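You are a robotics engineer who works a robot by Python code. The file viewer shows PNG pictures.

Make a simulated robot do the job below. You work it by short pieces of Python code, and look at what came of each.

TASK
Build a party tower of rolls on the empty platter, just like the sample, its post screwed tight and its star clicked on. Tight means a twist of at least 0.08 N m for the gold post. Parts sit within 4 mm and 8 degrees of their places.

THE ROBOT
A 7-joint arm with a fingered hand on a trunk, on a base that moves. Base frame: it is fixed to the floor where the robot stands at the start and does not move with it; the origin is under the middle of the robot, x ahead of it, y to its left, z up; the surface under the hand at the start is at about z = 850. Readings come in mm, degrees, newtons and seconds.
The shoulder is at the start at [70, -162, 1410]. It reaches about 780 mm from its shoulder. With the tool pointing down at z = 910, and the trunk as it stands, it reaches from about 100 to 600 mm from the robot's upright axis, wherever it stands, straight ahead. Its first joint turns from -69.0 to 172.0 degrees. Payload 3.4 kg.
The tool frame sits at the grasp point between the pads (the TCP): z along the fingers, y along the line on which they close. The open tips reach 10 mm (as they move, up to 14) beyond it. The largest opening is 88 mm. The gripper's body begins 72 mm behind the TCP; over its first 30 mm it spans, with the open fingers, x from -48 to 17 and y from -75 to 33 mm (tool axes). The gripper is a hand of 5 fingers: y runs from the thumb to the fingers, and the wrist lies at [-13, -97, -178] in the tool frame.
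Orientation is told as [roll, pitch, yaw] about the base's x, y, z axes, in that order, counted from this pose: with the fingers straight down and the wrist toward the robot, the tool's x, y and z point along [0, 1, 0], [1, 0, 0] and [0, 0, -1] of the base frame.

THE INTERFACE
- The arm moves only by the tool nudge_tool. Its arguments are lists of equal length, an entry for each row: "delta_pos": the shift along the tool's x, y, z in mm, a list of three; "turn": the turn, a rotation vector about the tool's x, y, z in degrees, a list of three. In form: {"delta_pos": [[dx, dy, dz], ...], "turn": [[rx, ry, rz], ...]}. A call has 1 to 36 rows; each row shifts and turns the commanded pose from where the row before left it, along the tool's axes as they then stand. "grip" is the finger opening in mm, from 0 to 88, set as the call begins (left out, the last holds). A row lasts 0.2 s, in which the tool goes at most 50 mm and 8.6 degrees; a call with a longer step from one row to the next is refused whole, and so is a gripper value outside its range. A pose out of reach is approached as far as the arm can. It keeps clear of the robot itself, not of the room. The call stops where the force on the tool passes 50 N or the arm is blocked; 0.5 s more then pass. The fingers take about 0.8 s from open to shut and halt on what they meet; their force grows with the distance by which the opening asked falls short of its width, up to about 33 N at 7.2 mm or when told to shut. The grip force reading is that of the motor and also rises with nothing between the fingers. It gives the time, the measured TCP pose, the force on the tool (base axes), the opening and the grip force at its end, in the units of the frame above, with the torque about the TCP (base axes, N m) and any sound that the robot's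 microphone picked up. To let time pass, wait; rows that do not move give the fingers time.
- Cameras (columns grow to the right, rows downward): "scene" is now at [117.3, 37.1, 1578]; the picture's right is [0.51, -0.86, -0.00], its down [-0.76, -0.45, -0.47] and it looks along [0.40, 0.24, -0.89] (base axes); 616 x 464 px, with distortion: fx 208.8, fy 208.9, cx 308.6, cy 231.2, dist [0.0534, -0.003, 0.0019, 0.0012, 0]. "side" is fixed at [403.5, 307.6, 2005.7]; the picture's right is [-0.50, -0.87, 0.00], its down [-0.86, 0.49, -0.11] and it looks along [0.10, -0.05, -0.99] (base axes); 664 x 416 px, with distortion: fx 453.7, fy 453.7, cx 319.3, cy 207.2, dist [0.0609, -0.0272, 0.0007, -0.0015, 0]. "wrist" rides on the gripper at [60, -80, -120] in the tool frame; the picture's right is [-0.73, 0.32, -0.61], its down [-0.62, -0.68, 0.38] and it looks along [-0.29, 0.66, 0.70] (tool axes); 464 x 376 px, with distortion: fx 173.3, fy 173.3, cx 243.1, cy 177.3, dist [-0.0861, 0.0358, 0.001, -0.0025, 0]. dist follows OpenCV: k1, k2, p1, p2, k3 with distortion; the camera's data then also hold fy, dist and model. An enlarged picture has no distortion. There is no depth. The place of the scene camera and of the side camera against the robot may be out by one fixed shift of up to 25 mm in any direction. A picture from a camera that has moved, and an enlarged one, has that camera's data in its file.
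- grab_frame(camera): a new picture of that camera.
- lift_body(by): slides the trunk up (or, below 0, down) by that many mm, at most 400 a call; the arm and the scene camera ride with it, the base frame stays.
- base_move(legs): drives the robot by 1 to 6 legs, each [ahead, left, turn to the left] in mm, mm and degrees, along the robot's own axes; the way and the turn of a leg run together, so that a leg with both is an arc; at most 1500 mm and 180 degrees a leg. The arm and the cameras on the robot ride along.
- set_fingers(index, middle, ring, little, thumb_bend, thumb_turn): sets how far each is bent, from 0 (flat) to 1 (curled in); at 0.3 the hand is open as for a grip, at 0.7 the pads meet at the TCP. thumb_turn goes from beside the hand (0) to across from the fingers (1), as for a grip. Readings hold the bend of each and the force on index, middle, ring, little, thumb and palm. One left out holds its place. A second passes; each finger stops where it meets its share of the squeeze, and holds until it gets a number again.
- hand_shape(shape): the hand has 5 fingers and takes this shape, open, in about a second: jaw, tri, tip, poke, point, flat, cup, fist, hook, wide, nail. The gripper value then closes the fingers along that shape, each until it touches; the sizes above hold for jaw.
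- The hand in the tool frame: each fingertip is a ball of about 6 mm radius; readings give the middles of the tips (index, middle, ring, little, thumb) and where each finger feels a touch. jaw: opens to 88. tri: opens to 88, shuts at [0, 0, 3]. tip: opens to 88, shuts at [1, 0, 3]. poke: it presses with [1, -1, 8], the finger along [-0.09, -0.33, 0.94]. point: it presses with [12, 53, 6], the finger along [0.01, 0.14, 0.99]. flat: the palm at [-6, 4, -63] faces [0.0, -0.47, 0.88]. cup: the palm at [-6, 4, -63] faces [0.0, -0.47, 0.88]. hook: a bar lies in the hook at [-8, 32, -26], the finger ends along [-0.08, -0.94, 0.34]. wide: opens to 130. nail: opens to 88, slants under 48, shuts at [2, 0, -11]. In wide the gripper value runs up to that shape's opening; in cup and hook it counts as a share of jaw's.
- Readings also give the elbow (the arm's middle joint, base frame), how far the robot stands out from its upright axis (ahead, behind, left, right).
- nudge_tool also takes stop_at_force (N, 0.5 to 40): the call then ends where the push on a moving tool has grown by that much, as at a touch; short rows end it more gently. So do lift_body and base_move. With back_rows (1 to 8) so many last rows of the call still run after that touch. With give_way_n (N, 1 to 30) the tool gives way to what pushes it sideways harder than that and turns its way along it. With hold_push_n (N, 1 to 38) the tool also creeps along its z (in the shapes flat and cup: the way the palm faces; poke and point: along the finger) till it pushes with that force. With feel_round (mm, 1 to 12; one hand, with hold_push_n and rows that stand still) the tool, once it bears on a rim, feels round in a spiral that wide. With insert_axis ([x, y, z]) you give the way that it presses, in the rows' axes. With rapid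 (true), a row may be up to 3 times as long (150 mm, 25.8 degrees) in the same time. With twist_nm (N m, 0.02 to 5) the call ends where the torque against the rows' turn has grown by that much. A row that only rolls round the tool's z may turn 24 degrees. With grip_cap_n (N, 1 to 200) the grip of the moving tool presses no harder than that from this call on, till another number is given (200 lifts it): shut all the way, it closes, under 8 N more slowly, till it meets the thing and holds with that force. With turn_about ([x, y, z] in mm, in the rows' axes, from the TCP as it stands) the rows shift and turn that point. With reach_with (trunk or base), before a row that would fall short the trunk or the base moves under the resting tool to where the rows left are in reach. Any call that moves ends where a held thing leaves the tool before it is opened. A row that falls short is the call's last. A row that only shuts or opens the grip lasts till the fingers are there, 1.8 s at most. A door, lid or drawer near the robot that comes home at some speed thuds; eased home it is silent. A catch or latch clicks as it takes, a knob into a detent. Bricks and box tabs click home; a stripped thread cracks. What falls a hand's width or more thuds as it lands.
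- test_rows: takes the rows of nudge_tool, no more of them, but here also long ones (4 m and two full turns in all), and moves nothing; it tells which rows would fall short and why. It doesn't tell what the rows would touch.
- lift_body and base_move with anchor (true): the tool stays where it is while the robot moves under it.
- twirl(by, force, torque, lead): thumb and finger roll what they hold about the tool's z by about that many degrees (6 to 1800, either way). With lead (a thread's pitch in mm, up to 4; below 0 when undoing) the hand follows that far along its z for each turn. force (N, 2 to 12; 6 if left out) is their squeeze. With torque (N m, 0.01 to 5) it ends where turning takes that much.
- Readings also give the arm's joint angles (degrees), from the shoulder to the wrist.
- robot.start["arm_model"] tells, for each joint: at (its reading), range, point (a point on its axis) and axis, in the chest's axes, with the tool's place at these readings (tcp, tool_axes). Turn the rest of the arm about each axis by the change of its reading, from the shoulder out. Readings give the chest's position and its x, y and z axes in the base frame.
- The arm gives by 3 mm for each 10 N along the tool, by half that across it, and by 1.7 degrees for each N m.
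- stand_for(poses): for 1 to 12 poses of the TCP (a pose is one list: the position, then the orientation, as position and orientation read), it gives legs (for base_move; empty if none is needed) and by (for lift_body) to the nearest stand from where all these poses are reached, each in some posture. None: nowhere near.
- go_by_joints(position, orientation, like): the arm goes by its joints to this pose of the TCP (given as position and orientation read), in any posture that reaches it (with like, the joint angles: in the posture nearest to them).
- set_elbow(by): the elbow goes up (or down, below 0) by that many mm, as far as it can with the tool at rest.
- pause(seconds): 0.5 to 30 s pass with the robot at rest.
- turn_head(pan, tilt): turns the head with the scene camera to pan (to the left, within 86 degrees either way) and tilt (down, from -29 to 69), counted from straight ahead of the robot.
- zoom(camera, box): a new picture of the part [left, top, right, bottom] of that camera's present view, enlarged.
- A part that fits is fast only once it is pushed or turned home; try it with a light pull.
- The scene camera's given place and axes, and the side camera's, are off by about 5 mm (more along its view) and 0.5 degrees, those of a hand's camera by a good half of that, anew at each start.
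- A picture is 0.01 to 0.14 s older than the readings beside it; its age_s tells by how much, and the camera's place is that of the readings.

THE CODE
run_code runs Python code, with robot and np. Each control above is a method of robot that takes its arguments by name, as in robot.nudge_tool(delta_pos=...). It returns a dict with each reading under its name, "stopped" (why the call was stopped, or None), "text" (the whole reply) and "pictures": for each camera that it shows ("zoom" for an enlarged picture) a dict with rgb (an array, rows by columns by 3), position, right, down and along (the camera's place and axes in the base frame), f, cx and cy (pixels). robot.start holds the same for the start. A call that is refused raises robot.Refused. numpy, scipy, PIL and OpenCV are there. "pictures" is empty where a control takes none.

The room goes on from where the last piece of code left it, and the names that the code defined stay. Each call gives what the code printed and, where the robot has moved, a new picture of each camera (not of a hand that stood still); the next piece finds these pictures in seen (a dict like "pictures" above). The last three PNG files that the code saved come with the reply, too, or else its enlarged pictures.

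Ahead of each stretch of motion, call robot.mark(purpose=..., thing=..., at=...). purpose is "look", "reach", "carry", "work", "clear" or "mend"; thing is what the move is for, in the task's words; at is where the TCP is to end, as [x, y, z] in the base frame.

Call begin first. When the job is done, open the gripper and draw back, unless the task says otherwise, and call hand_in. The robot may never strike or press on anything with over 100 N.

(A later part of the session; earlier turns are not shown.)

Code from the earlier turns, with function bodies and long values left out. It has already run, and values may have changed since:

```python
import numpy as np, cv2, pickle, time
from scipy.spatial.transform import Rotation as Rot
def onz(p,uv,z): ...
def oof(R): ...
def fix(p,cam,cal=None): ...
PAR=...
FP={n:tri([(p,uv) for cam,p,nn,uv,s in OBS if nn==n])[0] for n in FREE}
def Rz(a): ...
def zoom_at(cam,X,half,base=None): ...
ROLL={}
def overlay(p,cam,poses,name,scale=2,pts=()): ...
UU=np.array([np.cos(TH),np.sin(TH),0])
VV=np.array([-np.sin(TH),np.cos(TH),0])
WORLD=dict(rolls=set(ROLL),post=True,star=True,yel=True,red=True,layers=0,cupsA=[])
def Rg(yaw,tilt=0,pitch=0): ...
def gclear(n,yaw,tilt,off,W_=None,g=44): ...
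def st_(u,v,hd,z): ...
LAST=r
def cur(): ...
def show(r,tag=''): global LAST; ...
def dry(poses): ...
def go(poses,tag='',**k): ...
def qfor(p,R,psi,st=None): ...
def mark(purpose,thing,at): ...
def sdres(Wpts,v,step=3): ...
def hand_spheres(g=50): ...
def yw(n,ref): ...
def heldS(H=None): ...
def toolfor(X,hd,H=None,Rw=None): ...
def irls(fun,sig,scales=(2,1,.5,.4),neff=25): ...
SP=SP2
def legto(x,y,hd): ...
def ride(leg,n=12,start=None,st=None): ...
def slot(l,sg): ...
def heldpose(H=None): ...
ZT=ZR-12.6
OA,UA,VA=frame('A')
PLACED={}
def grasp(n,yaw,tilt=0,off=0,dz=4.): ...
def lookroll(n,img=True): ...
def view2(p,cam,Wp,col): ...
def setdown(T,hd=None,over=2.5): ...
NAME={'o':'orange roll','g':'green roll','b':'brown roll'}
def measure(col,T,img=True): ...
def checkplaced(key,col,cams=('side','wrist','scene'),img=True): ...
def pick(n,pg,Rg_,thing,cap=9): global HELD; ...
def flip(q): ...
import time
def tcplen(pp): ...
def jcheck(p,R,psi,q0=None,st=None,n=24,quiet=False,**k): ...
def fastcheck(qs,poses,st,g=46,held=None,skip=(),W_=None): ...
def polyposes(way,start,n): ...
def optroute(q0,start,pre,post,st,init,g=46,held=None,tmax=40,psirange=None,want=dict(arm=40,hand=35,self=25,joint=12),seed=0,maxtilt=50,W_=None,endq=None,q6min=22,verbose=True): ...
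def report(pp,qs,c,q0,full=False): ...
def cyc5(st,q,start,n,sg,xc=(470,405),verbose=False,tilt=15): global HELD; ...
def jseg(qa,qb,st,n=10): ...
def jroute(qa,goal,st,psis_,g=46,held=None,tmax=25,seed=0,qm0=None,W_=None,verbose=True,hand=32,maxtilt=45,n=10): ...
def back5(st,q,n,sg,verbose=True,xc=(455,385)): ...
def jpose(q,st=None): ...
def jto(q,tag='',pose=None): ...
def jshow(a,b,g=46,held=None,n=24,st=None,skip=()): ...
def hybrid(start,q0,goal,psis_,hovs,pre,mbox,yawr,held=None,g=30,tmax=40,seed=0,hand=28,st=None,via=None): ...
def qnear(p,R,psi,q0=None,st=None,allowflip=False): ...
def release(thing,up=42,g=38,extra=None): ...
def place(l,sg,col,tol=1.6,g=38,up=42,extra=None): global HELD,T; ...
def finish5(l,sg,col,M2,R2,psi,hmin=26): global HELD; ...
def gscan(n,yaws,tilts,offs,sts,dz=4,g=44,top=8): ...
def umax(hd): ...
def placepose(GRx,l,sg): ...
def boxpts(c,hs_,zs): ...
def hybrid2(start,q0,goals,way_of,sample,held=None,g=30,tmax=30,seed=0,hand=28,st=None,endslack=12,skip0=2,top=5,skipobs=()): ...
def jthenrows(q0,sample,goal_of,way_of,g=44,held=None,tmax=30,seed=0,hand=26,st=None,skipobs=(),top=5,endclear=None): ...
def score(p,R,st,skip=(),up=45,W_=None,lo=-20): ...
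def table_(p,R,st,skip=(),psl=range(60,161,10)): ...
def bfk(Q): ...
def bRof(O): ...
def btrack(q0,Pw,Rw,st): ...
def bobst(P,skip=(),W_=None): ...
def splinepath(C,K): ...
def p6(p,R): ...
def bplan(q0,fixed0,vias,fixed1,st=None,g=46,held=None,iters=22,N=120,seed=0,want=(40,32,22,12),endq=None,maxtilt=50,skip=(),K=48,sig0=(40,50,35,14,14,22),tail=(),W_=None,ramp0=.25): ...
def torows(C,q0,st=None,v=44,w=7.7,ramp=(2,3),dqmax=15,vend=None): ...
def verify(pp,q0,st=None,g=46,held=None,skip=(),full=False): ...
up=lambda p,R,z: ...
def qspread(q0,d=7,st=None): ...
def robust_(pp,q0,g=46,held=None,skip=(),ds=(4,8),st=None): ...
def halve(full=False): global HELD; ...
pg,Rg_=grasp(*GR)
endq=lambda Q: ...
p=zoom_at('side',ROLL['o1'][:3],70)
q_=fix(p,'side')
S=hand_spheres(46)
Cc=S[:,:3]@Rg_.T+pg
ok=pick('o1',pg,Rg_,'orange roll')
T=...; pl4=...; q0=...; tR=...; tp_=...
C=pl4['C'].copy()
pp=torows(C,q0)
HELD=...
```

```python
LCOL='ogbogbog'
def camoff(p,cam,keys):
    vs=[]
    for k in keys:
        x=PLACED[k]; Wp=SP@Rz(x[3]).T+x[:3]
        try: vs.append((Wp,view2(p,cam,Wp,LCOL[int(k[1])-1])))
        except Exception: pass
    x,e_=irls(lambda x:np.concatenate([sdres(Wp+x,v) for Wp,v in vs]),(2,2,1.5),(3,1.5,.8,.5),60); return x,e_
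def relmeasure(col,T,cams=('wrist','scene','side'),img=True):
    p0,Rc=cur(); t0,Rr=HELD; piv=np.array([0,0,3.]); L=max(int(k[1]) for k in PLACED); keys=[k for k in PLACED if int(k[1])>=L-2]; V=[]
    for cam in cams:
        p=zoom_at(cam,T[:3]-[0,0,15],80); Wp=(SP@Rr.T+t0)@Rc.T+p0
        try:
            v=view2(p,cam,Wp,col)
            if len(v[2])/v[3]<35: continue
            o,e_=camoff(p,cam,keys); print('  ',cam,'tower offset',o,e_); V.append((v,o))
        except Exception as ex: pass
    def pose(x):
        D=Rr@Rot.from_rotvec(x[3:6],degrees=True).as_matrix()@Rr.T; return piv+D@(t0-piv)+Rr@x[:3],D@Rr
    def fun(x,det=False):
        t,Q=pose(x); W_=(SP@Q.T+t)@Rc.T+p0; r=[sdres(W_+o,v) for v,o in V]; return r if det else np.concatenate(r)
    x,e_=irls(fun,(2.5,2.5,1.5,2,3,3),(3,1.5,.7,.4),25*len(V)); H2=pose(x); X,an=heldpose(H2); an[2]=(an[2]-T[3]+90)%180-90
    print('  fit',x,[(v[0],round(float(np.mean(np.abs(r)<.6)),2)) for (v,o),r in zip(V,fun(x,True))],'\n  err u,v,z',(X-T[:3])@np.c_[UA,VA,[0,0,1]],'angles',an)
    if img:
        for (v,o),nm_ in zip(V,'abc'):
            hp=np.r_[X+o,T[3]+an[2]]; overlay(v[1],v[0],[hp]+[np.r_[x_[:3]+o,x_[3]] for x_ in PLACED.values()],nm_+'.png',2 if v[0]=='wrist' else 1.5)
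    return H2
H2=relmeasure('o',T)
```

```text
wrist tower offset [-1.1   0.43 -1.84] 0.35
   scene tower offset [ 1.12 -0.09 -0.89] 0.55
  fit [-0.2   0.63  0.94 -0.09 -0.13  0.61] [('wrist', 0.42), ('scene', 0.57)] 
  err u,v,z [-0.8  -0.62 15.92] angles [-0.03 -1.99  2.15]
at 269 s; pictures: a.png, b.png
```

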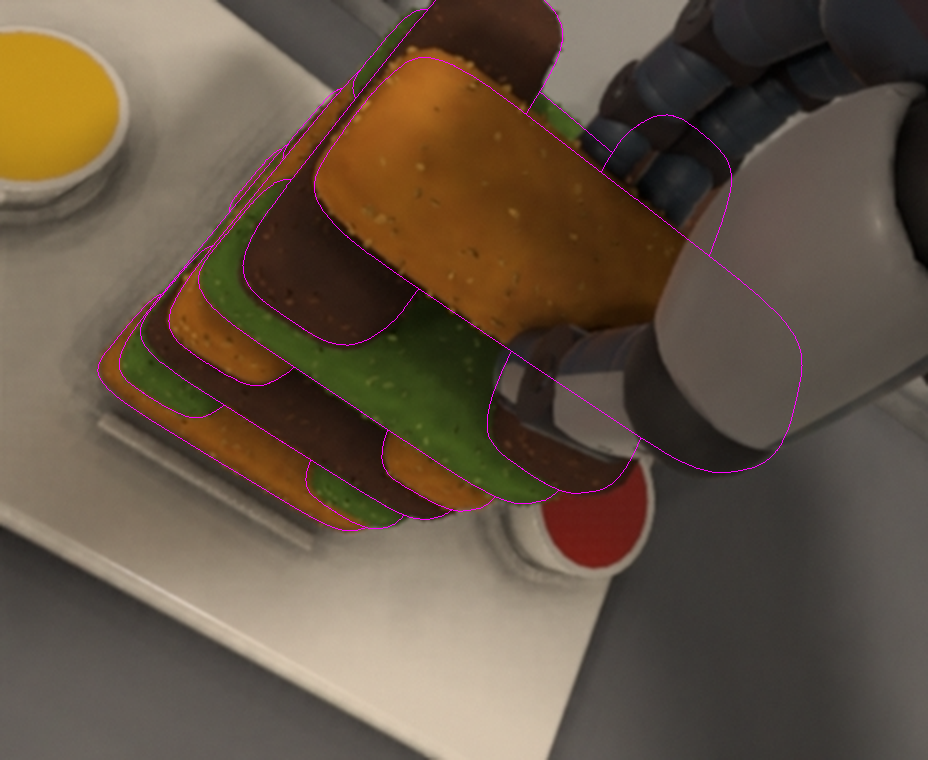

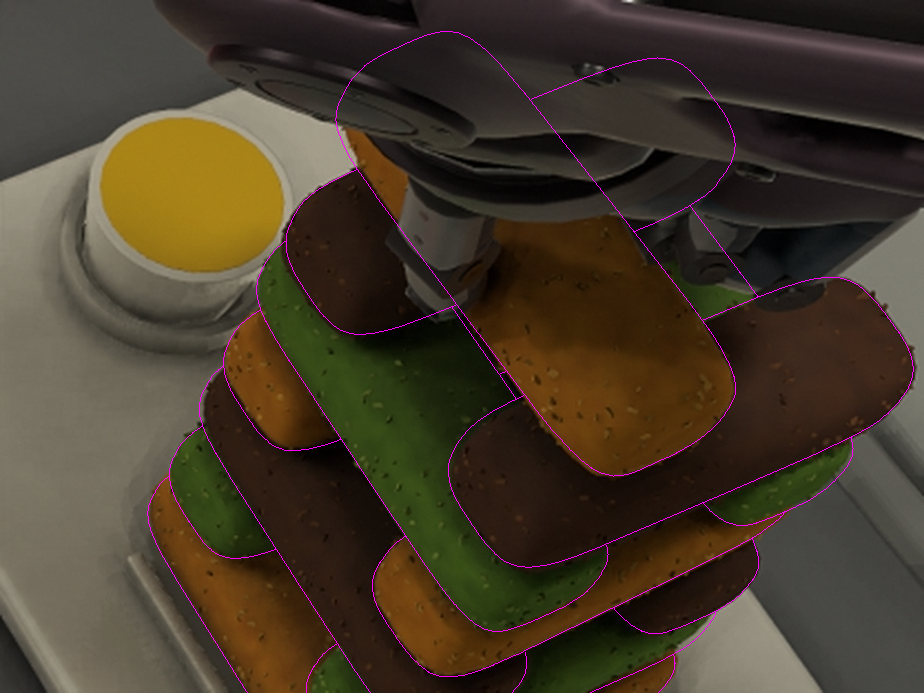

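```python
def place2(l,sg,col,tol=1.7,g=38,up=36,extra=None):
    global T,HELD
    T=slot(l,sg); key='s%d%s'%(l,'+' if sg>0 else '-')
    r=setdown(T,T[3] if l%2==1 else T[3]+180,over=2.5); HELD=relmeasure(col,T); X,an=heldpose(); e_=X-T[:3]; da=(an[2]-T[3]+90)%180-90
    if np.linalg.norm(e_[:2])>tol or abs(da)>3 or e_[2]>2.4: print('not released'); return False
    release(NAME[col]+', layer %d'%l,up=up,g=g,extra=extra); PLACED[key]=slot(l,sg); checkplaced(key,col); return True
HELD=H2; halve(True); ok=place2(7,-1,'o',up=38); print(ok)
```

```text
set t 270.6 p [578.8, 553.9, 1038.2] o [-0.7, 0.1, 4.7] F [0.3, 0.4, -0.4] gap 26.0 gf 8.8 ff [4.6, 4.4, 0.1, 0.0, 9.2, 0.0] | q [77.1, -1.2, -122.3, 67.9, 53.5, -74.3, 125.4] psi 120.0 stand [ 188.6  181.4   41.7 1448.6] STOP: stopped in row 5: the force on the tool changed by as much as was asked; the commanded pose now lies on the row's line, as far along as the tool got
   extra {'touch': [[7.2, 15.6, 3.2], [-6.8, 15.7, 2.3], None, None, [0.9, -15.9, 2.4]], "joints allow a turn about the tool's z of": [40.0, -90.0], 'stopped in row 5': "the force on the tool changed by as much as was asked; the commanded pose now lies on the row's line, as far along as the tool got"}
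   wrist tower offset [-0.46  0.23 -1.29] 0.36
   scene tower offset [ 0.91 -0.46 -0.46] 0.6
  fit [-0.66 -0.22 -0.5   0.11 -1.27  0.16] [('wrist', 0.39), ('scene', 0.59)] 
  err u,v,z [-0.05  1.67  0.03] angles [ 0.2  -1.37 -0.32]
release t 273.0 p [580.0, 553.6, 1077.2] o [-0.7, 0.1, 4.8] F [-0.1, -0.4, 0.4] gap 38.1 gf 0.1 ff [0.1, 0.1, 0.0, 0.0, 0.0, 0.1] | q [82.6, 0.7, -121.0, 74.6, 56.4, -77.4, 125.9] psi 120.0 stand [ 187.9  180.    41.7 1447.4]  
   extra {"joints allow a turn about the tool's z of": [40.0, -90.0]}
  placed s7- wrist [-0.16  4.44  0.12 -0.76] 0.45 192
  placed s7- scene [ 1.04  0.81  0.06 -1.38] 0.88 192
True
at 273 s; pictures: scene, wrist, side, a.png, b.png
```

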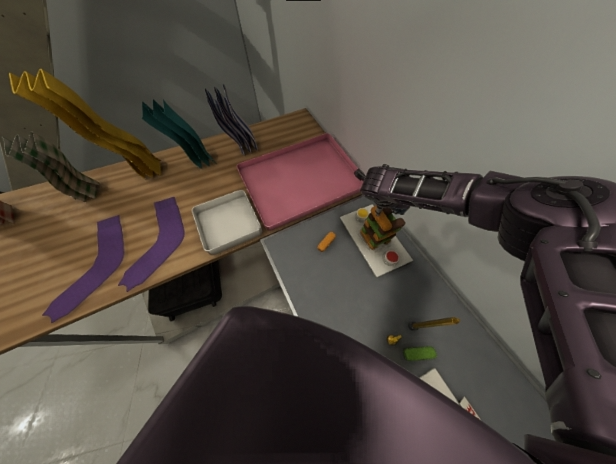

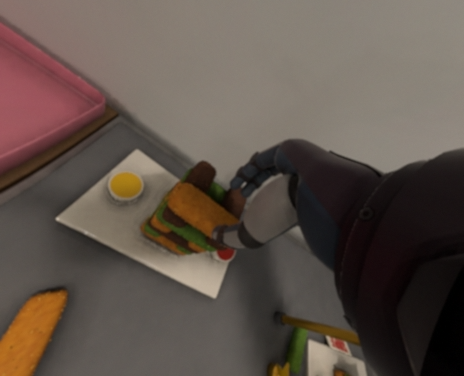

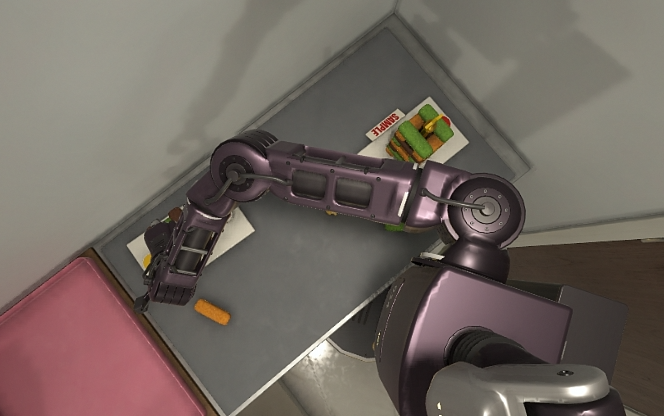

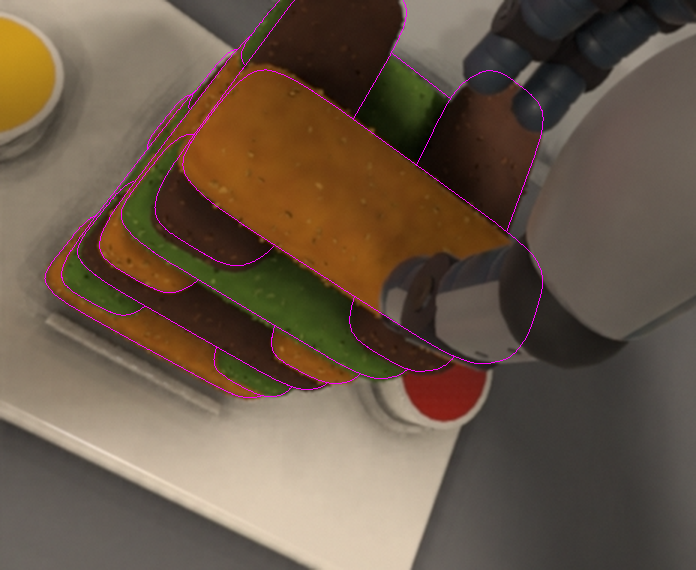

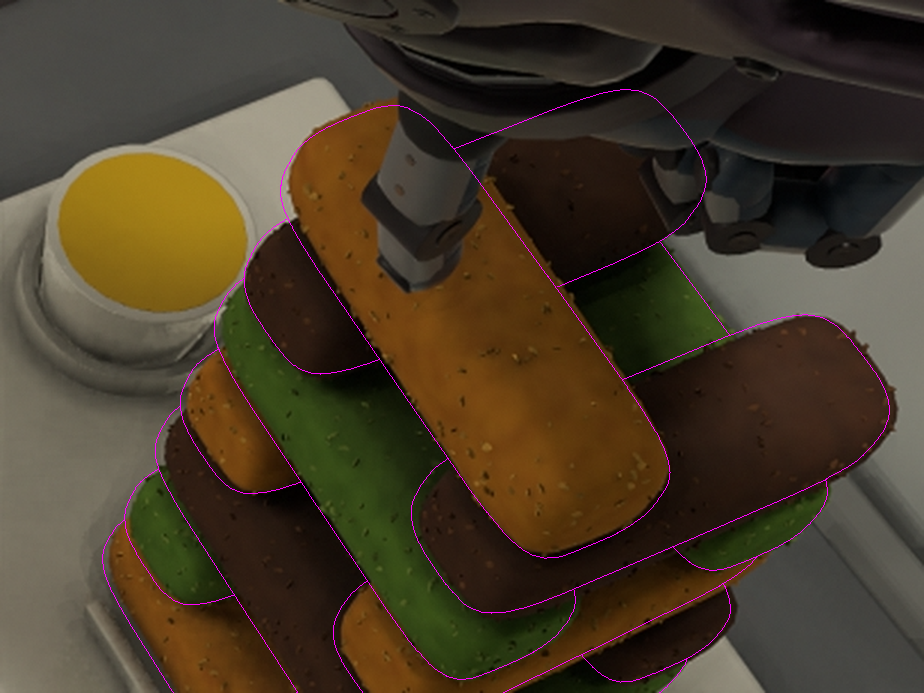

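```python
PLACED['s7-']=slot(7,-1)+np.r_[0.*UA+1.2*VA,-1]
Wend=dict(WORLD); Wend.update(rolls=set(),post=False,star=False)
Wg=dict(WORLD)
def best(opts): return max(opts,key=lambda o:o[0])
def standscore(st):
    r={}
    r['o6']=best([(min(score(*grasp('o6',y_,tl,0),st,('o6',))[0],score(*placepose(('o6',y_,tl,0),7,1),st,up=30)[0]),round(y_),tl) for y_ in (yw('o6',90),) for tl in (0,10,20,28)])
    r['g2']=best([(min(score(*grasp('g2',yw('g2',0),tl,0),st,('g2',))[0],score(*placepose(('g2',yw('g2',0),tl,0),8,-1),st,up=35)[0]),tl) for tl in (-30,-15,0)])
    r['g1']=best([(min(score(*grasp('g1',yw('g1',90),tl,-10),st,('g1',))[0],score(*placepose(('g1',yw('g1',90),tl,-10),8,1),st,up=35)[0]),tl) for tl in (-30,)])
    r['post']=best([(min(score(np.r_[PAR['px'],PAR['py'],1070],Rg(y1),st,W_=Wend,up=60)[0] for y1 in (max(y_-30,20),)),score(np.r_[OA[:2],1080],Rg(y_),st,W_=Wend,up=215)[0],y_) for y_ in (75,)])
    r['star']=best([(min(score(np.r_[FP['star'][:2],893],Rg(y_,tl),st,W_=Wend)[0],score(np.r_[OA[:2],1130],Rg(6,tl),st,W_=Wend,up=25)[0]),y_,tl) for y_ in (100,-80) for tl in (0,15,30,45)])
    return r
t0=time.time()
for hd in (10,20,30,42):
  for v in (290,320,345):
    for du in (0,-30,-60):
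        st=st_(umax(hd)+du,v,hd,1448); print(np.round(st[:3]),standscore(st))
print(time.time()-t0)
```

```text
[207. 329.  10.] {'o6': (5, 123, 0), 'g2': (53, 0), 'g1': (19, -30), 'post': (18, 57, 75), 'star': (49, 100, 30)}
[177. 324.  10.] {'o6': (-8, 123, 0), 'g2': (60, 0), 'g1': (19, -30), 'post': (35, 55, 75), 'star': (54, 100, 30)}
[147. 319.  10.] {'o6': (-99, 123, 0), 'g2': (54, 0), 'g1': (19, -30), 'post': (53, 51, 75), 'star': (58, 100, 30)}
[202. 358.  10.] {'o6': (24, 123, 0), 'g2': (56, 0), 'g1': (19, -30), 'post': (24, 66, 75), 'star': (54, 100, 30)}
[172. 353.  10.] {'o6': (14, 123, 0), 'g2': (61, 0), 'g1': (19, -30), 'post': (41, 64, 75), 'star': (62, 100, 30)}
[142. 348.  10.] {'o6': (0, 123, 0), 'g2': (63, 0), 'g1': (19, -30), 'post': (59, 61, 75), 'star': (50, 100, 15)}
[198. 383.  10.] {'o6': (28, 123, 0), 'g2': (63, 0), 'g1': (19, -30), 'post': (31, 73, 75), 'star': (55, 100, 30)}
[168. 378.  10.] {'o6': (28, 123, 0), 'g2': (65, 0), 'g1': (19, -30), 'post': (47, 72, 75), 'star': (57, 100, 30)}
[138. 373.  10.] {'o6': (18, 123, 0), 'g2': (70, 0), 'g1': (19, -30), 'post': (65, 68, 75), 'star': (56, 100, 15)}
[207. 329.  20.] {'o6': (28, 123, 0), 'g2': (39, 0), 'g1': (19, -30), 'post': (7, 77, 75), 'star': (43, 100, 15)}
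[177. 324.  20.] {'o6': (26, 123, 0), 'g2': (44, 0), 'g1': (19, -30), 'post': (23, 77, 75), 'star': (55, 100, 30)}
[147. 319.  20.] {'o6': (16, 123, 0), 'g2': (50, 0), 'g1': (19, -30), 'post': (40, 75, 75), 'star': (59, 100, 30)}
[202. 358.  20.] {'o6': (28, 123, 0), 'g2': (42, 0), 'g1': (19, -30), 'post': (14, 86, 75), 'star': (40, 100, 30)}
[172. 353.  20.] {'o6': (28, 123, 0), 'g2': (48, 0), 'g1': (19, -30), 'post': (30, 84, 75), 'star': (59, 100, 30)}
[142. 348.  20.] {'o6': (28, 123, 0), 'g2': (54, 0), 'g1': (19, -30), 'post': (46, 83, 75), 'star': (60, 100, 30)}
[198. 383.  20.] {'o6': (28, 123, 0), 'g2': (47, 0), 'g1': (19, -30), 'post': (22, 77, 75), 'star': (43, 100, 30)}
[168. 378.  20.] {'o6': (28, 123, 0), 'g2': (49, 0), 'g1': (19, -30), 'post': (37, 92, 75), 'star': (59, 100, 30)}
[138. 373.  20.] {'o6': (28, 123, 0), 'g2': (58, 0), 'g1': (19, -30), 'post': (54, 90, 75), 'star': (56, 100, 15)}
[192. 326.  30.] {'o6': (28, 123, 0), 'g2': (28, 0), 'g1': (19, -30), 'post': (7, 85, 75), 'star': (41, 100, 45)}
[162. 321.  30.] {'o6': (28, 123, 0), 'g2': (34, 0), 'g1': (19, -30), 'post': (22, 97, 75), 'star': (51, 100, 30)}
[133. 316.  30.] {'o6': (28, 123, 0), 'g2': (40, 0), 'g1': (19, -30), 'post': (39, 95, 75), 'star': (62, 100, 30)}
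[187. 356.  30.] {'o6': (28, 123, 0), 'g2': (24, -30), 'g1': (19, -30), 'post': (16, 74, 75), 'star': (38, 100, 30)}
[157. 351.  30.] {'o6': (28, 123, 0), 'g2': (36, 0), 'g1': (19, -30), 'post': (31, 94, 75), 'star': (54, 100, 30)}
[128. 346.  30.] {'o6': (28, 123, 0), 'g2': (43, 0), 'g1': (19, -30), 'post': (47, 103, 75), 'star': (55, 100, 30)}
[183. 380.  30.] {'o6': (28, 123, 0), 'g2': (28, -30), 'g1': (19, -30), 'post': (26, 66, 75), 'star': (41, 100, 30)}
[153. 375.  30.] {'o6': (28, 123, 0), 'g2': (36, 0), 'g1': (19, -30), 'post': (40, 86, 75), 'star': (58, 100, 30)}
[124. 370.  30.] {'o6': (28, 123, 0), 'g2': (46, 0), 'g1': (19, -30), 'post': (55, 108, 75), 'star': (52, 100, 15)}
[167. 322.  42.] {'o6': (28, 123, 0), 'g2': (15, -15), 'g1': (19, -30), 'post': (17, 76, 75), 'star': (39, 100, 30)}
[137. 317.  42.] {'o6': (28, 123, 0), 'g2': (27, 0), 'g1': (19, -30), 'post': (31, 96, 75), 'star': (54, 100, 30)}
[108. 312.  42.] {'o6': (28, 123, 0), 'g2': (32, 0), 'g1': (19, -30), 'post': (47, 104, 75), 'star': (57, 100, 30)}
[162. 352.  42.] {'o6': (28, 123, 0), 'g2': (22, -30), 'g1': (19, -30), 'post': (28, 66, 75), 'star': (42, 100, 30)}
[132. 347.  42.] {'o6': (28, 123, 0), 'g2': (23, -30), 'g1': (19, -30), 'post': (42, 87, 75), 'star': (59, 100, 30)}
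[103. 342.  42.] {'o6': (28, 123, 0), 'g2': (27, 0), 'g1': (19, -30), 'post': (57, 98, 75), 'star': (52, 100, 15)}
[158. 376.  42.] {'o6': (28, 123, 0), 'g2': (22, 0), 'g1': (19, -30), 'post': (38, 59, 75), 'star': (37, 100, 30)}
[128. 371.  42.] {'o6': (28, 123, 0), 'g2': (27, -30), 'g1': (19, -30), 'post': (47, 80, 75), 'star': (49, 100, 30)}
[ 99. 366.  42.] {'o6': (28, 123, 0), 'g2': (28, -30), 'g1': (19, -30), 'post': (52, 98, 75), 'star': (49, 100, 15)}
14.545099258422852
at 273 s; pictures: none, as the robot has not moved
```

```python
F=(150,358,21,1448); q0=np.array(LAST['joint angles']); leg=legto(*F[:3]); ps,ss=ride(leg,10)
cs=[fastcheck([q0],[x],s_,38) for x,s_ in zip(ps,ss)]; print(leg,[round(c['arm'][0]) for c in cs],[round(c['hand'][0]) for c in cs],np.round(ps[-1][0]),np.round(oof(ps[-1][1])),'v',round(F[0]*VV[0]+F[1]*VV[1]))
for tl in (0,10,20):
    GRx=('o6',yw('o6',90),tl,0); print(GRx,gclear('o6',GRx[1],tl,0)); table_(*grasp(*GRx),F,('o6',),range(30,151,30)); px,Rx=placepose(GRx,7,1); print('  place+15'); table_(px+[0,0,15],Rx,F,(),range(0,151,15))
```

```text
[60.6, 172.7, -20.7] [171, 172, 173, 171, 169, 167, 165, 156, 147, 138] [24, 21, 21, 21, 21, 21, 24, 28, 33, 38] [ 649.  569. 1077.] [ -1.   0. -16.] v 328
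('o6', np.float64(122.7000859414847), 0, 0) (np.float64(27.0), 'own', 0)
    30 [ 20.  -2. -50.  56.  53. -56. -76.] jm 21 cl 36 s7- self 27 [ 374.  309. 1165.]
    60 [ 31.   4. -77.  56.  73. -43. -67.] jm 27 cl 36 s7- self 35 [ 424.  301. 1187.]
    90 [  44.    3. -105.   56.   97.  -28.  -64.] jm 26 cl 36 s7- self 35 [ 465.  318. 1220.]
    120 [  55.   -3. -132.   56.  142.  -14.  -85.] jm 15 cl 36 s7- self 26 [ 485.  354. 1257.]
    150 [  63.  -13. -159.   56. -134.  -16. -145.] jm -12 cl 36 s7- self 11 [ 478.  400. 1287.]
  place+15
    0 [ 19. -14. -21.  85. -28. -78.  36.] jm 3 cl 139 s7- self 3 [ 356.  357. 1177.]
    15 [ 23.  -6. -32.  85. -19. -82.  46.] jm -1 cl 139 s7- self 20 [ 390.  328. 1177.]
    30 [ 29.   2. -43.  85. -10. -85.  57.] jm -4 cl 137 post self 34 [ 425.  304. 1188.]
    45 [ 36.   8. -55.  85.  -1. -86.  67.] jm -5 cl 116 post self 44 [ 461.  287. 1208.]
    60 [ 44.  12. -69.  85.   9. -85.  78.] jm -4 cl 115 post self 51 [ 494.  278. 1236.]
    75 [ 54.  14. -83.  85.  18. -83.  89.] jm -2 cl 135 post self 54 [ 522.  277. 1270.]
    90 [ 63.  14. -97.  85.  27. -79.  99.] jm 2 cl 139 s7- self 55 [ 544.  285. 1308.]
    105 [  73.   12. -111.   85.   35.  -73.  109.] jm 8 cl 139 s7- self 52 [ 557.  301. 1347.]
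    120 [  81.    8. -124.   85.   42.  -66.  118.] jm 15 cl 139 s7- self 46 [ 562.  324. 1385.]
    135 [  88.    2. -136.   85.   48.  -58.  127.] jm 11 cl 139 s7- self 37 [ 557.  353. 1418.]
    150 [  94.   -5. -148.   85.   54.  -50.  135.] jm -1 cl 139 s7- self 25 [ 543.  385. 1445.]
('o6', np.float64(122.7000859414847), 10, 0) (10.3, 's7-', 0)
    30 [ 26.  -7. -48.  41.  59. -61. -79.] jm 16 cl 9 s7- self 12 [ 392.  344. 1184.]
    60 [ 35.  -3. -76.  41.  85. -51. -74.] jm 20 cl 9 s7- self 18 [ 425.  339. 1200.]
    90 [  44.   -3. -104.   41.  114.  -40.  -77.] jm 20 cl 9 s7- self 19 [ 452.  349. 1223.]
    120 [  53.   -7. -132.   41.  153.  -32.  -90.] jm 11 cl 9 s7- self 16 [ 465.  372. 1249.]
    150 [  58.  -15. -159.   41. -161.  -31. -112.] jm -12 cl 9 s7- self 6 [ 461.  403. 1270.]
  place+15
    0 [ 16. -11. -18.  90. -19. -73.  37.] jm 8 cl 134 s7- self 13 [ 351.  338. 1167.]
    15 [ 20.  -2. -29.  90. -12. -76.  48.] jm 5 cl 134 s7- self 29 [ 384.  305. 1168.]
    30 [ 26.   6. -41.  90.  -5. -78.  60.] jm 3 cl 128 post self 42 [ 421.  278. 1180.]
    45 [ 33.  12. -53.  90.   3. -78.  72.] jm 3 cl 107 post self 52 [ 458.  259. 1201.]
    60 [ 42.  17. -67.  90.  10. -77.  83.] jm 4 cl 106 post self 60 [ 493.  248. 1230.]
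    75 [ 52.  20. -82.  90.  17. -74.  95.] jm 7 cl 126 post self 64 [ 523.  247. 1266.]
    90 [ 62.  20. -97.  90.  23. -70. 106.] jm 11 cl 134 s7- self 64 [ 547.  255. 1306.]
    105 [  72.   18. -111.   90.   29.  -65.  117.] jm 16 cl 134 s7- self 61 [ 562.  273. 1346.]
    120 [  81.   13. -125.   90.   34.  -59.  128.] jm 22 cl 134 s7- self 54 [ 569.  298. 1385.]
    135 [  89.    6. -138.   90.   37.  -53.  139.] jm 9 cl 134 s7- self 45 [ 566.  329. 1419.]
    150 [  94.   -1. -149.   90.   39.  -46.  151.] jm -2 cl 134 s7- self 33 [ 553.  365. 1447.]
('o6', np.float64(122.7000859414847), 20, 0) (-16.4, 's7-', 0)
   far
  place+15
    0 [ 14.  -9. -16.  93.  -9. -67.  38.] jm 14 cl 127 s7- self 20 [ 345.  319. 1159.]
    15 [ 17.   1. -27.  93.  -4. -69.  50.] jm 12 cl 127 s7- self 35 [ 378.  284. 1161.]
    30 [ 23.   9. -39.  93.   1. -69.  63.] jm 12 cl 126 post self 48 [ 414.  254. 1173.]
    45 [ 30.  16. -51.  93.   6. -69.  75.] jm 12 cl 105 post self 60 [ 451.  233. 1195.]
    60 [ 39.  22. -65.  93.  10. -67.  88.] jm 14 cl 104 post self 68 [ 487.  221. 1225.]
    75 [ 49.  24. -81.  93.  15. -65. 100.] jm 16 cl 122 post self 72 [ 519.  219. 1261.]
    90 [ 60.  25. -96.  93.  18. -61. 113.] jm 20 cl 127 s7- self 72 [ 545.  228. 1301.]
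    105 [  71.   22. -112.   93.   21.  -57.  126.] jm 24 cl 127 s7- self 69 [ 563.  246. 1342.]
    120 [  80.   17. -126.   93.   23.  -53.  139.] jm 21 cl 127 s7- self 62 [ 572.  274. 1381.]
    135 [  88.   11. -139.   93.   24.  -48.  153.] jm 8 cl 127 s7- self 52 [ 571.  307. 1415.]
    150 [  94.    2. -151.   93.   23.  -44.  168.] jm -4 cl 127 s7- self 40 [ 561.  346. 1443.]
at 273 s; pictures: none, as the robot has not moved
```

```python
GR=('o6',yw('o6',90),0,0); pg,Rg_=grasp(*GR)
mark('reach','orange roll',pg); r=show(robot.base_move(legs=[leg]),'base')
q0=np.array(LAST['joint angles']); p0,Rc=cur(); lookroll('o6',False)
pl=bplan(qspread(q0,5),[p6(p0,Rc)],[[580,590,1110,0,0,30],[430,610,1060,0,0,100]],[up(pg,Rg_,120),up(pg,Rg_,75),up(pg,Rg_,40)],None,46,None,skip=('o6','table'),tail=[up(pg,Rg_,z_) for z_ in (20,0)],want=(34,36,20,11),sig0=(30,35,25,10,10,20),maxtilt=35)
pp=torows(pl['C'],q0); qs,c=verify(pp,q0,None,46,None,('o6',),True); robust_(pp+[(pg,Rg_)],q0,skip=('o6','table'),ds=(5,10))
```

```text
base t 275.0 p [649.6, 563.8, 1076.9] o [-0.7, 0.1, -16.4] F [0.5, -0.2, -0.3] gap 38.1 gf 0.0 ff [0.1, 0.1, 0.0, 0.0, 0.1, 0.0] | q [82.5, 0.7, -121.0, 74.5, 56.4, -77.4, 125.9] psi 120.0 stand [ 148.3  358.    20.5 1447.4]  
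   o6 side [ 0.06 -0.06  0.02] 1.0
wrist no view max() iterable argument is empty
J 29.1 vias [[608.0, 612.0, 1127.0, 11.0, -2.0, 4.0], [494.0, 687.0, 1024.0, 20.0, -39.0, 62.0]] qend [  50.    0. -119.   55.  -65.   21.  109.]
23 rows len 367 arm 50 s7- 22 hand 36 s7- 0 self 32 joint 4 dq 9 q6 2 qend [  61.    1. -129.   69.  -67.   14.  124.]
0 [ 645.  569. 1082.] [  0.  -0. -14.] [  83.    2. -120.   77.   54.  -77.  126.] 144 wallB 36 s7- 34
1 [ 636.  579. 1089.] [  3.  -1. -10.] [  84.    2. -120.   82.   50.  -76.  127.] 158 wallB 38 s7- 36
2 [ 623.  592. 1096.] [ 5. -3. -3.] [  84.    3. -120.   87.   44.  -75.  128.] 173 wallB 39 s7- 38
3 [ 610.  603. 1098.] [ 8. -5.  4.] [  83.    4. -120.   91.   37.  -74.  128.] 173 wallB 39 s7- 39
4 [ 597.  614. 1096.] [10. -8. 11.] [  82.    5. -121.   94.   30.  -72.  129.] 173 wallB 39 s7- 40
5 [ 584.  623. 1092.] [ 11. -11.  17.] [  82.    5. -123.   97.   22.  -69.  129.] 170 s7- 38 s7- 41
6 [ 571.  631. 1087.] [ 12. -13.  24.] [  81.    5. -125.   98.   14.  -66.  130.] 162 s7- 38 s7- 41
7 [ 558.  638. 1079.] [ 13. -16.  31.] [  79.    6. -127.   98.    6.  -62.  131.] 152 s7- 41 s7- 42
8 [ 545.  644. 1071.] [ 14. -19.  38.] [  78.    6. -129.   98.   -2.  -58.  131.] 140 s7- 47 s7- 43
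9 [ 532.  649. 1061.] [ 14. -21.  45.] [  76.    7. -130.   96.  -11.  -53.  132.] 127 s7- 44 s7- 44
10 [ 519.  652. 1051.] [ 14. -23.  53.] [  74.    8. -131.   94.  -19.  -47.  134.] 113 s7- 39 s7- 45
11 [ 506.  653. 1042.] [ 14. -23.  60.] [  73.    8. -131.   92.  -28.  -40.  136.] 100 s7- 38 s7- 46
12 [ 493.  653. 1033.] [ 13. -23.  68.] [  71.    9. -131.   89.  -37.  -32.  138.] 89 s7- 41 s7- 47
13 [ 481.  650. 1025.] [ 12. -23.  76.] [  70.    9. -130.   87.  -45.  -24.  140.] 81 s7- 46 s7- 48
14 [ 470.  645. 1017.] [ 11. -21.  84.] [  69.   10. -128.   85.  -52.  -16.  141.] 75 s7- 48 s7- 49
15 [ 459.  638. 1011.] [  9. -18.  92.] [  69.   10. -126.   84.  -57.   -9.  142.] 74 s7- 51 s7- 49
16 [ 449.  630. 1004.] [  8. -15.  99.] [  69.    9. -126.   83.  -61.   -2.  140.] 75 s7- 57 s7- 47
17 [441. 621. 998.] [  6. -11. 106.] [  71.    7. -128.   83.  -62.    2.  139.] 78 s7- 64 s7- 45
18 [432. 611. 990.] [  3.  -7. 112.] [  73.    5. -132.   83.  -63.    4.  138.] 82 s7- 69 s7- 40
19 [425. 601. 976.] [  1.  -3. 118.] [  74.    1. -136.   82.  -64.    5.  137.] 82 s7- 71 s7- 35
20 [420. 596. 949.] [  0.  -0. 122.] [  70.    0. -135.   77.  -67.    9.  133.] 69 s7- 66 s7- 32
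21 [419. 595. 927.] [  0.  -0. 123.] [  64.    1. -131.   72.  -67.   12.  128.] 56 s7- 57 table 33
22 [419. 595. 916.] [  0.   0. 123.] [  61.    1. -129.   69.  -67.   14.  124.] 50 s7- 46 table 33
  psi-5 24 rows len 407 arm 36 s7- 23 hand 36 s7- 0 self 28 joint 1 dq 14 q6 1 qend [  52.   -1. -125.   55.  -54.   18.  104.]
  psi+5 24 rows len 407 arm 36 s7- 23 hand 36 s7- 0 self 32 joint 7 dq 17 q6 6 qend [  48.    1. -113.   55.  -73.   24.  113.]
  psi-10 24 rows len 407 arm 36 s7- 23 hand 36 s7- 0 self 25 joint -1 dq 14 q6 1 qend [  55.   -3. -131.   55.  -40.   15.   96.]
  psi+10 24 rows len 407 arm 36 s7- 23 hand 36 s7- 0 self 1 joint -32 dq 14 q6 10 qend [  64.  -20. -172.   55. -110.  -23.  204.]
at 275 s; pictures: scene, wrist, side, 891_zoom.png, 893_zoom.png
```

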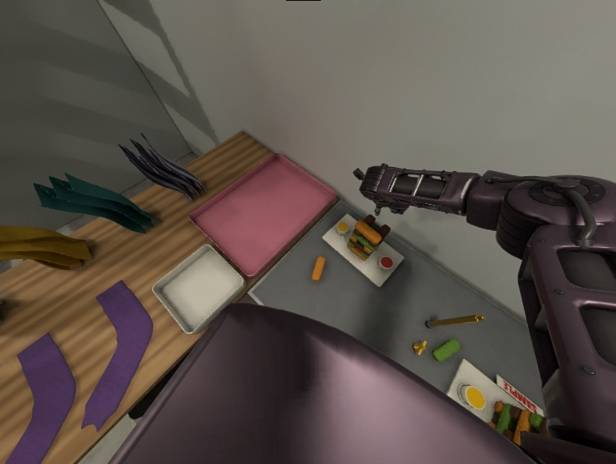

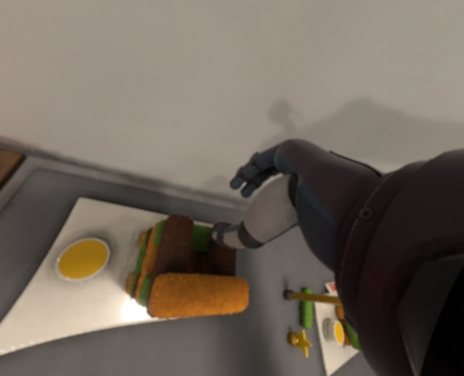

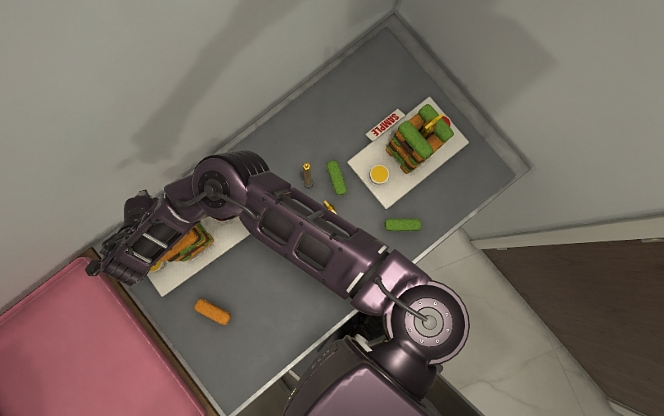

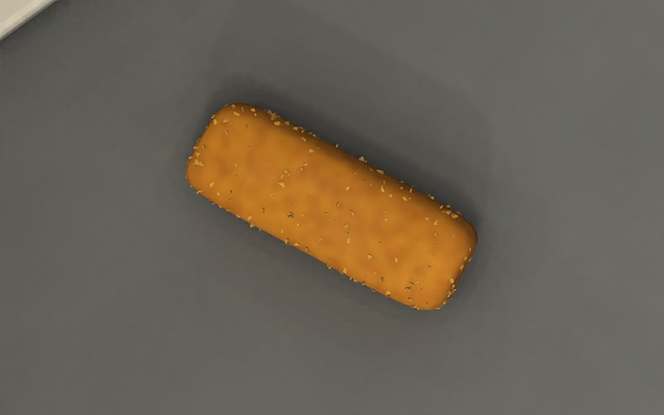

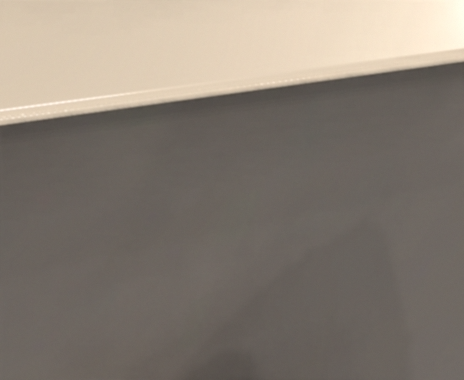

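```python
sv=PLACED['s7-'].copy(); PLACED['s7-']=slot(7,-1); checkplaced('s7-','o',cams=('side','scene','wrist'),img=False); PLACED['s7-']=sv
for hz in (90,130,170):
    for psi in (110,125):
        qb=flip(qfor(pg+[0,0,hz],Rg_,psi)); print(hz,psi,end=' '); c=jshow(q0,qb,38,n=20)
```

```text
placed s7- side [-0.12  1.09 -0.   -1.64] 0.66 135
  placed s7- scene [ 0.11  0.99  0.1  -1.36] 0.92 193
  placed s7- wrist [-0.79  1.71  0.21 -2.19] 0.88 236
90 110 20 rows len 467 arm 83 s7- 19 hand 27 wallB 3 self 33 joint 4 dq 8 q6 0 qend [  65.    7. -121.   82.  -93.   21.  149.]
    bulge 154 sink 0 end [420. 594. 966.] [  0.   0. 123.] [(37, 's7-'), (31, 'wallB'), (28, 'wallB'), (46, 'wallB'), (81, 'wallB'), (83, 's7-'), (79, 's7-'), (76, 's7-'), (75, 's7-'), (74, 's7-')]
90 125 20 rows len 443 arm 83 s7- 19 hand 27 wallB 3 self 33 joint 4 dq 7 q6 1 qend [  72.    2. -134.   82.  -80.   10.  146.]
    bulge 142 sink 0 end [420. 594. 966.] [  0.   0. 123.] [(37, 's7-'), (31, 'wallB'), (27, 'wallB'), (41, 'wallB'), (72, 'wallB'), (78, 's7-'), (72, 's7-'), (70, 's7-'), (71, 's7-'), (73, 's7-')]
130 110 20 rows len 483 arm 115 s7- 19 hand 27 wallB 3 self 33 joint 4 dq 8 q6 2 qend [  70.    9. -119.   90.  -99.   23.  159.]
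    bulge 164 sink 0 end [ 420.  594. 1006.] [  0.   0. 123.] [(37, 's7-'), (31, 'wallB'), (30, 'wallB'), (51, 'wallB'), (91, 'wallB'), (107, 's7-'), (106, 's7-'), (105, 's7-'), (103, 's7-'), (99, 's7-')]
130 125 20 rows len 472 arm 115 s7- 19 hand 25 wallB 3 self 33 joint 4 dq 8 q6 2 qend [  78.    3. -132.   90.  -93.   12.  162.]
    bulge 159 sink 0 end [ 420.  594. 1006.] [  0.   0. 123.] [(37, 's7-'), (29, 'wallB'), (26, 'wallB'), (44, 'wallB'), (81, 'wallB'), (106, 's7-'), (104, 's7-'), (102, 's7-'), (100, 's7-'), (98, 's7-')]
170 110 20 rows len 497 arm 138 wallB 0 hand 28 wallB 3 self 33 joint 4 dq 8 q6 1 qend [  74.   11. -118.   97. -101.   26.  165.]
    bulge 170 sink 0 end [ 420.  594. 1046.] [  0.   0. 123.] [(37, 's7-'), (31, 'wallB'), (32, 'wallB'), (56, 'wallB'), (99, 'wallB'), (130, 's7-'), (133, 's7-'), (134, 's7-'), (131, 's7-'), (126, 's7-')]
170 125 20 rows len 490 arm 138 wallB 0 hand 24 wallB 3 self 33 joint 2 dq 8 q6 0 qend [  83.    5. -130.   97.  -97.   15.  170.]
    bulge 169 sink 0 end [ 420.  594. 1046.] [  0.   0. 123.] [(37, 's7-'), (28, 'wallB'), (26, 'wallB'), (47, 'wallB'), (88, 'wallB'), (131, 's7-'), (132, 's7-'), (131, 's7-'), (129, 's7-'), (124, 's7-')]
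at 275 s; pictures: 896_zoom.png, 898_zoom.png, 900_zoom.png
```

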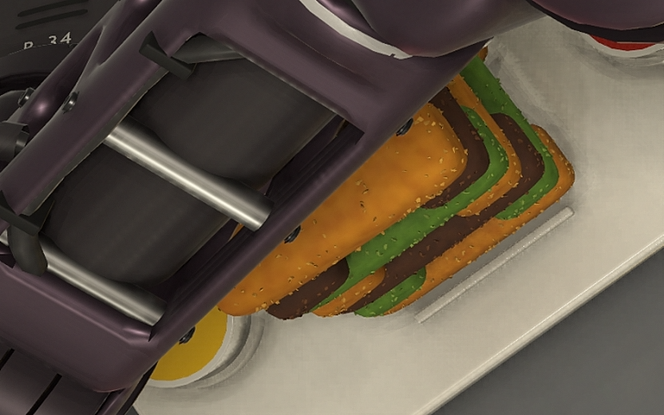

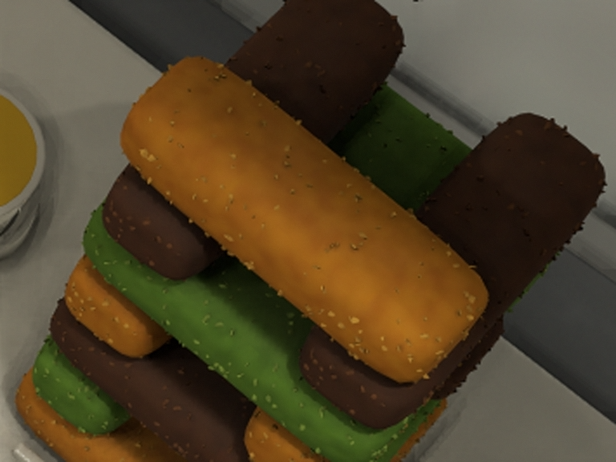

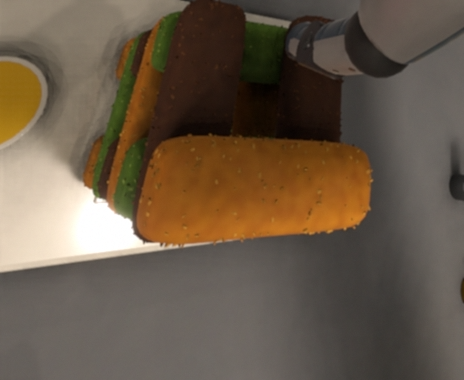

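```python
PLACED['s7-']=slot(7,-1)+np.r_[1.1*VA,-1.5]
if dry(pp+[(pg,Rg_)]):
    r=go(pp,'hover',grip=46); o=lookroll('o6')
    q0=np.array(LAST['joint angles']); verify([(pg+[0,0,z_],Rg_) for z_ in (30,15,0)],q0,None,46,None,('o6','table'))
```

```text
every row is in reach
hover t 280.1 p [418.2, 595.1, 914.2] o [0.1, 0.0, 122.4] F [0.0, 0.1, 0.6] gap 46.1 gf 0.0 ff [0.1, 0.0, 0.0, 0.0, 0.0, 0.0] | q [62.4, -0.8, -132.9, 68.2, -57.8, 11.4, 119.2] psi 122.0 stand [ 147.7  359.5   20.5 1448.1]  
   extra {"joints allow a turn about the tool's z of": [10.0, -50.0]}
   o6 side [ 0.35 -0.12 -0.48] 0.76
   o6 wrist [1.15 0.36 0.21] 0.77
3 rows len 30 arm 36 s7- 2 hand 38 s7- 2 self 29 joint 17 dq 6 q6 13 qend [  52.   -0. -123.   55.  -58.   19.  106.]
at 280 s; pictures: scene, wrist, side, a.png, b.png
```

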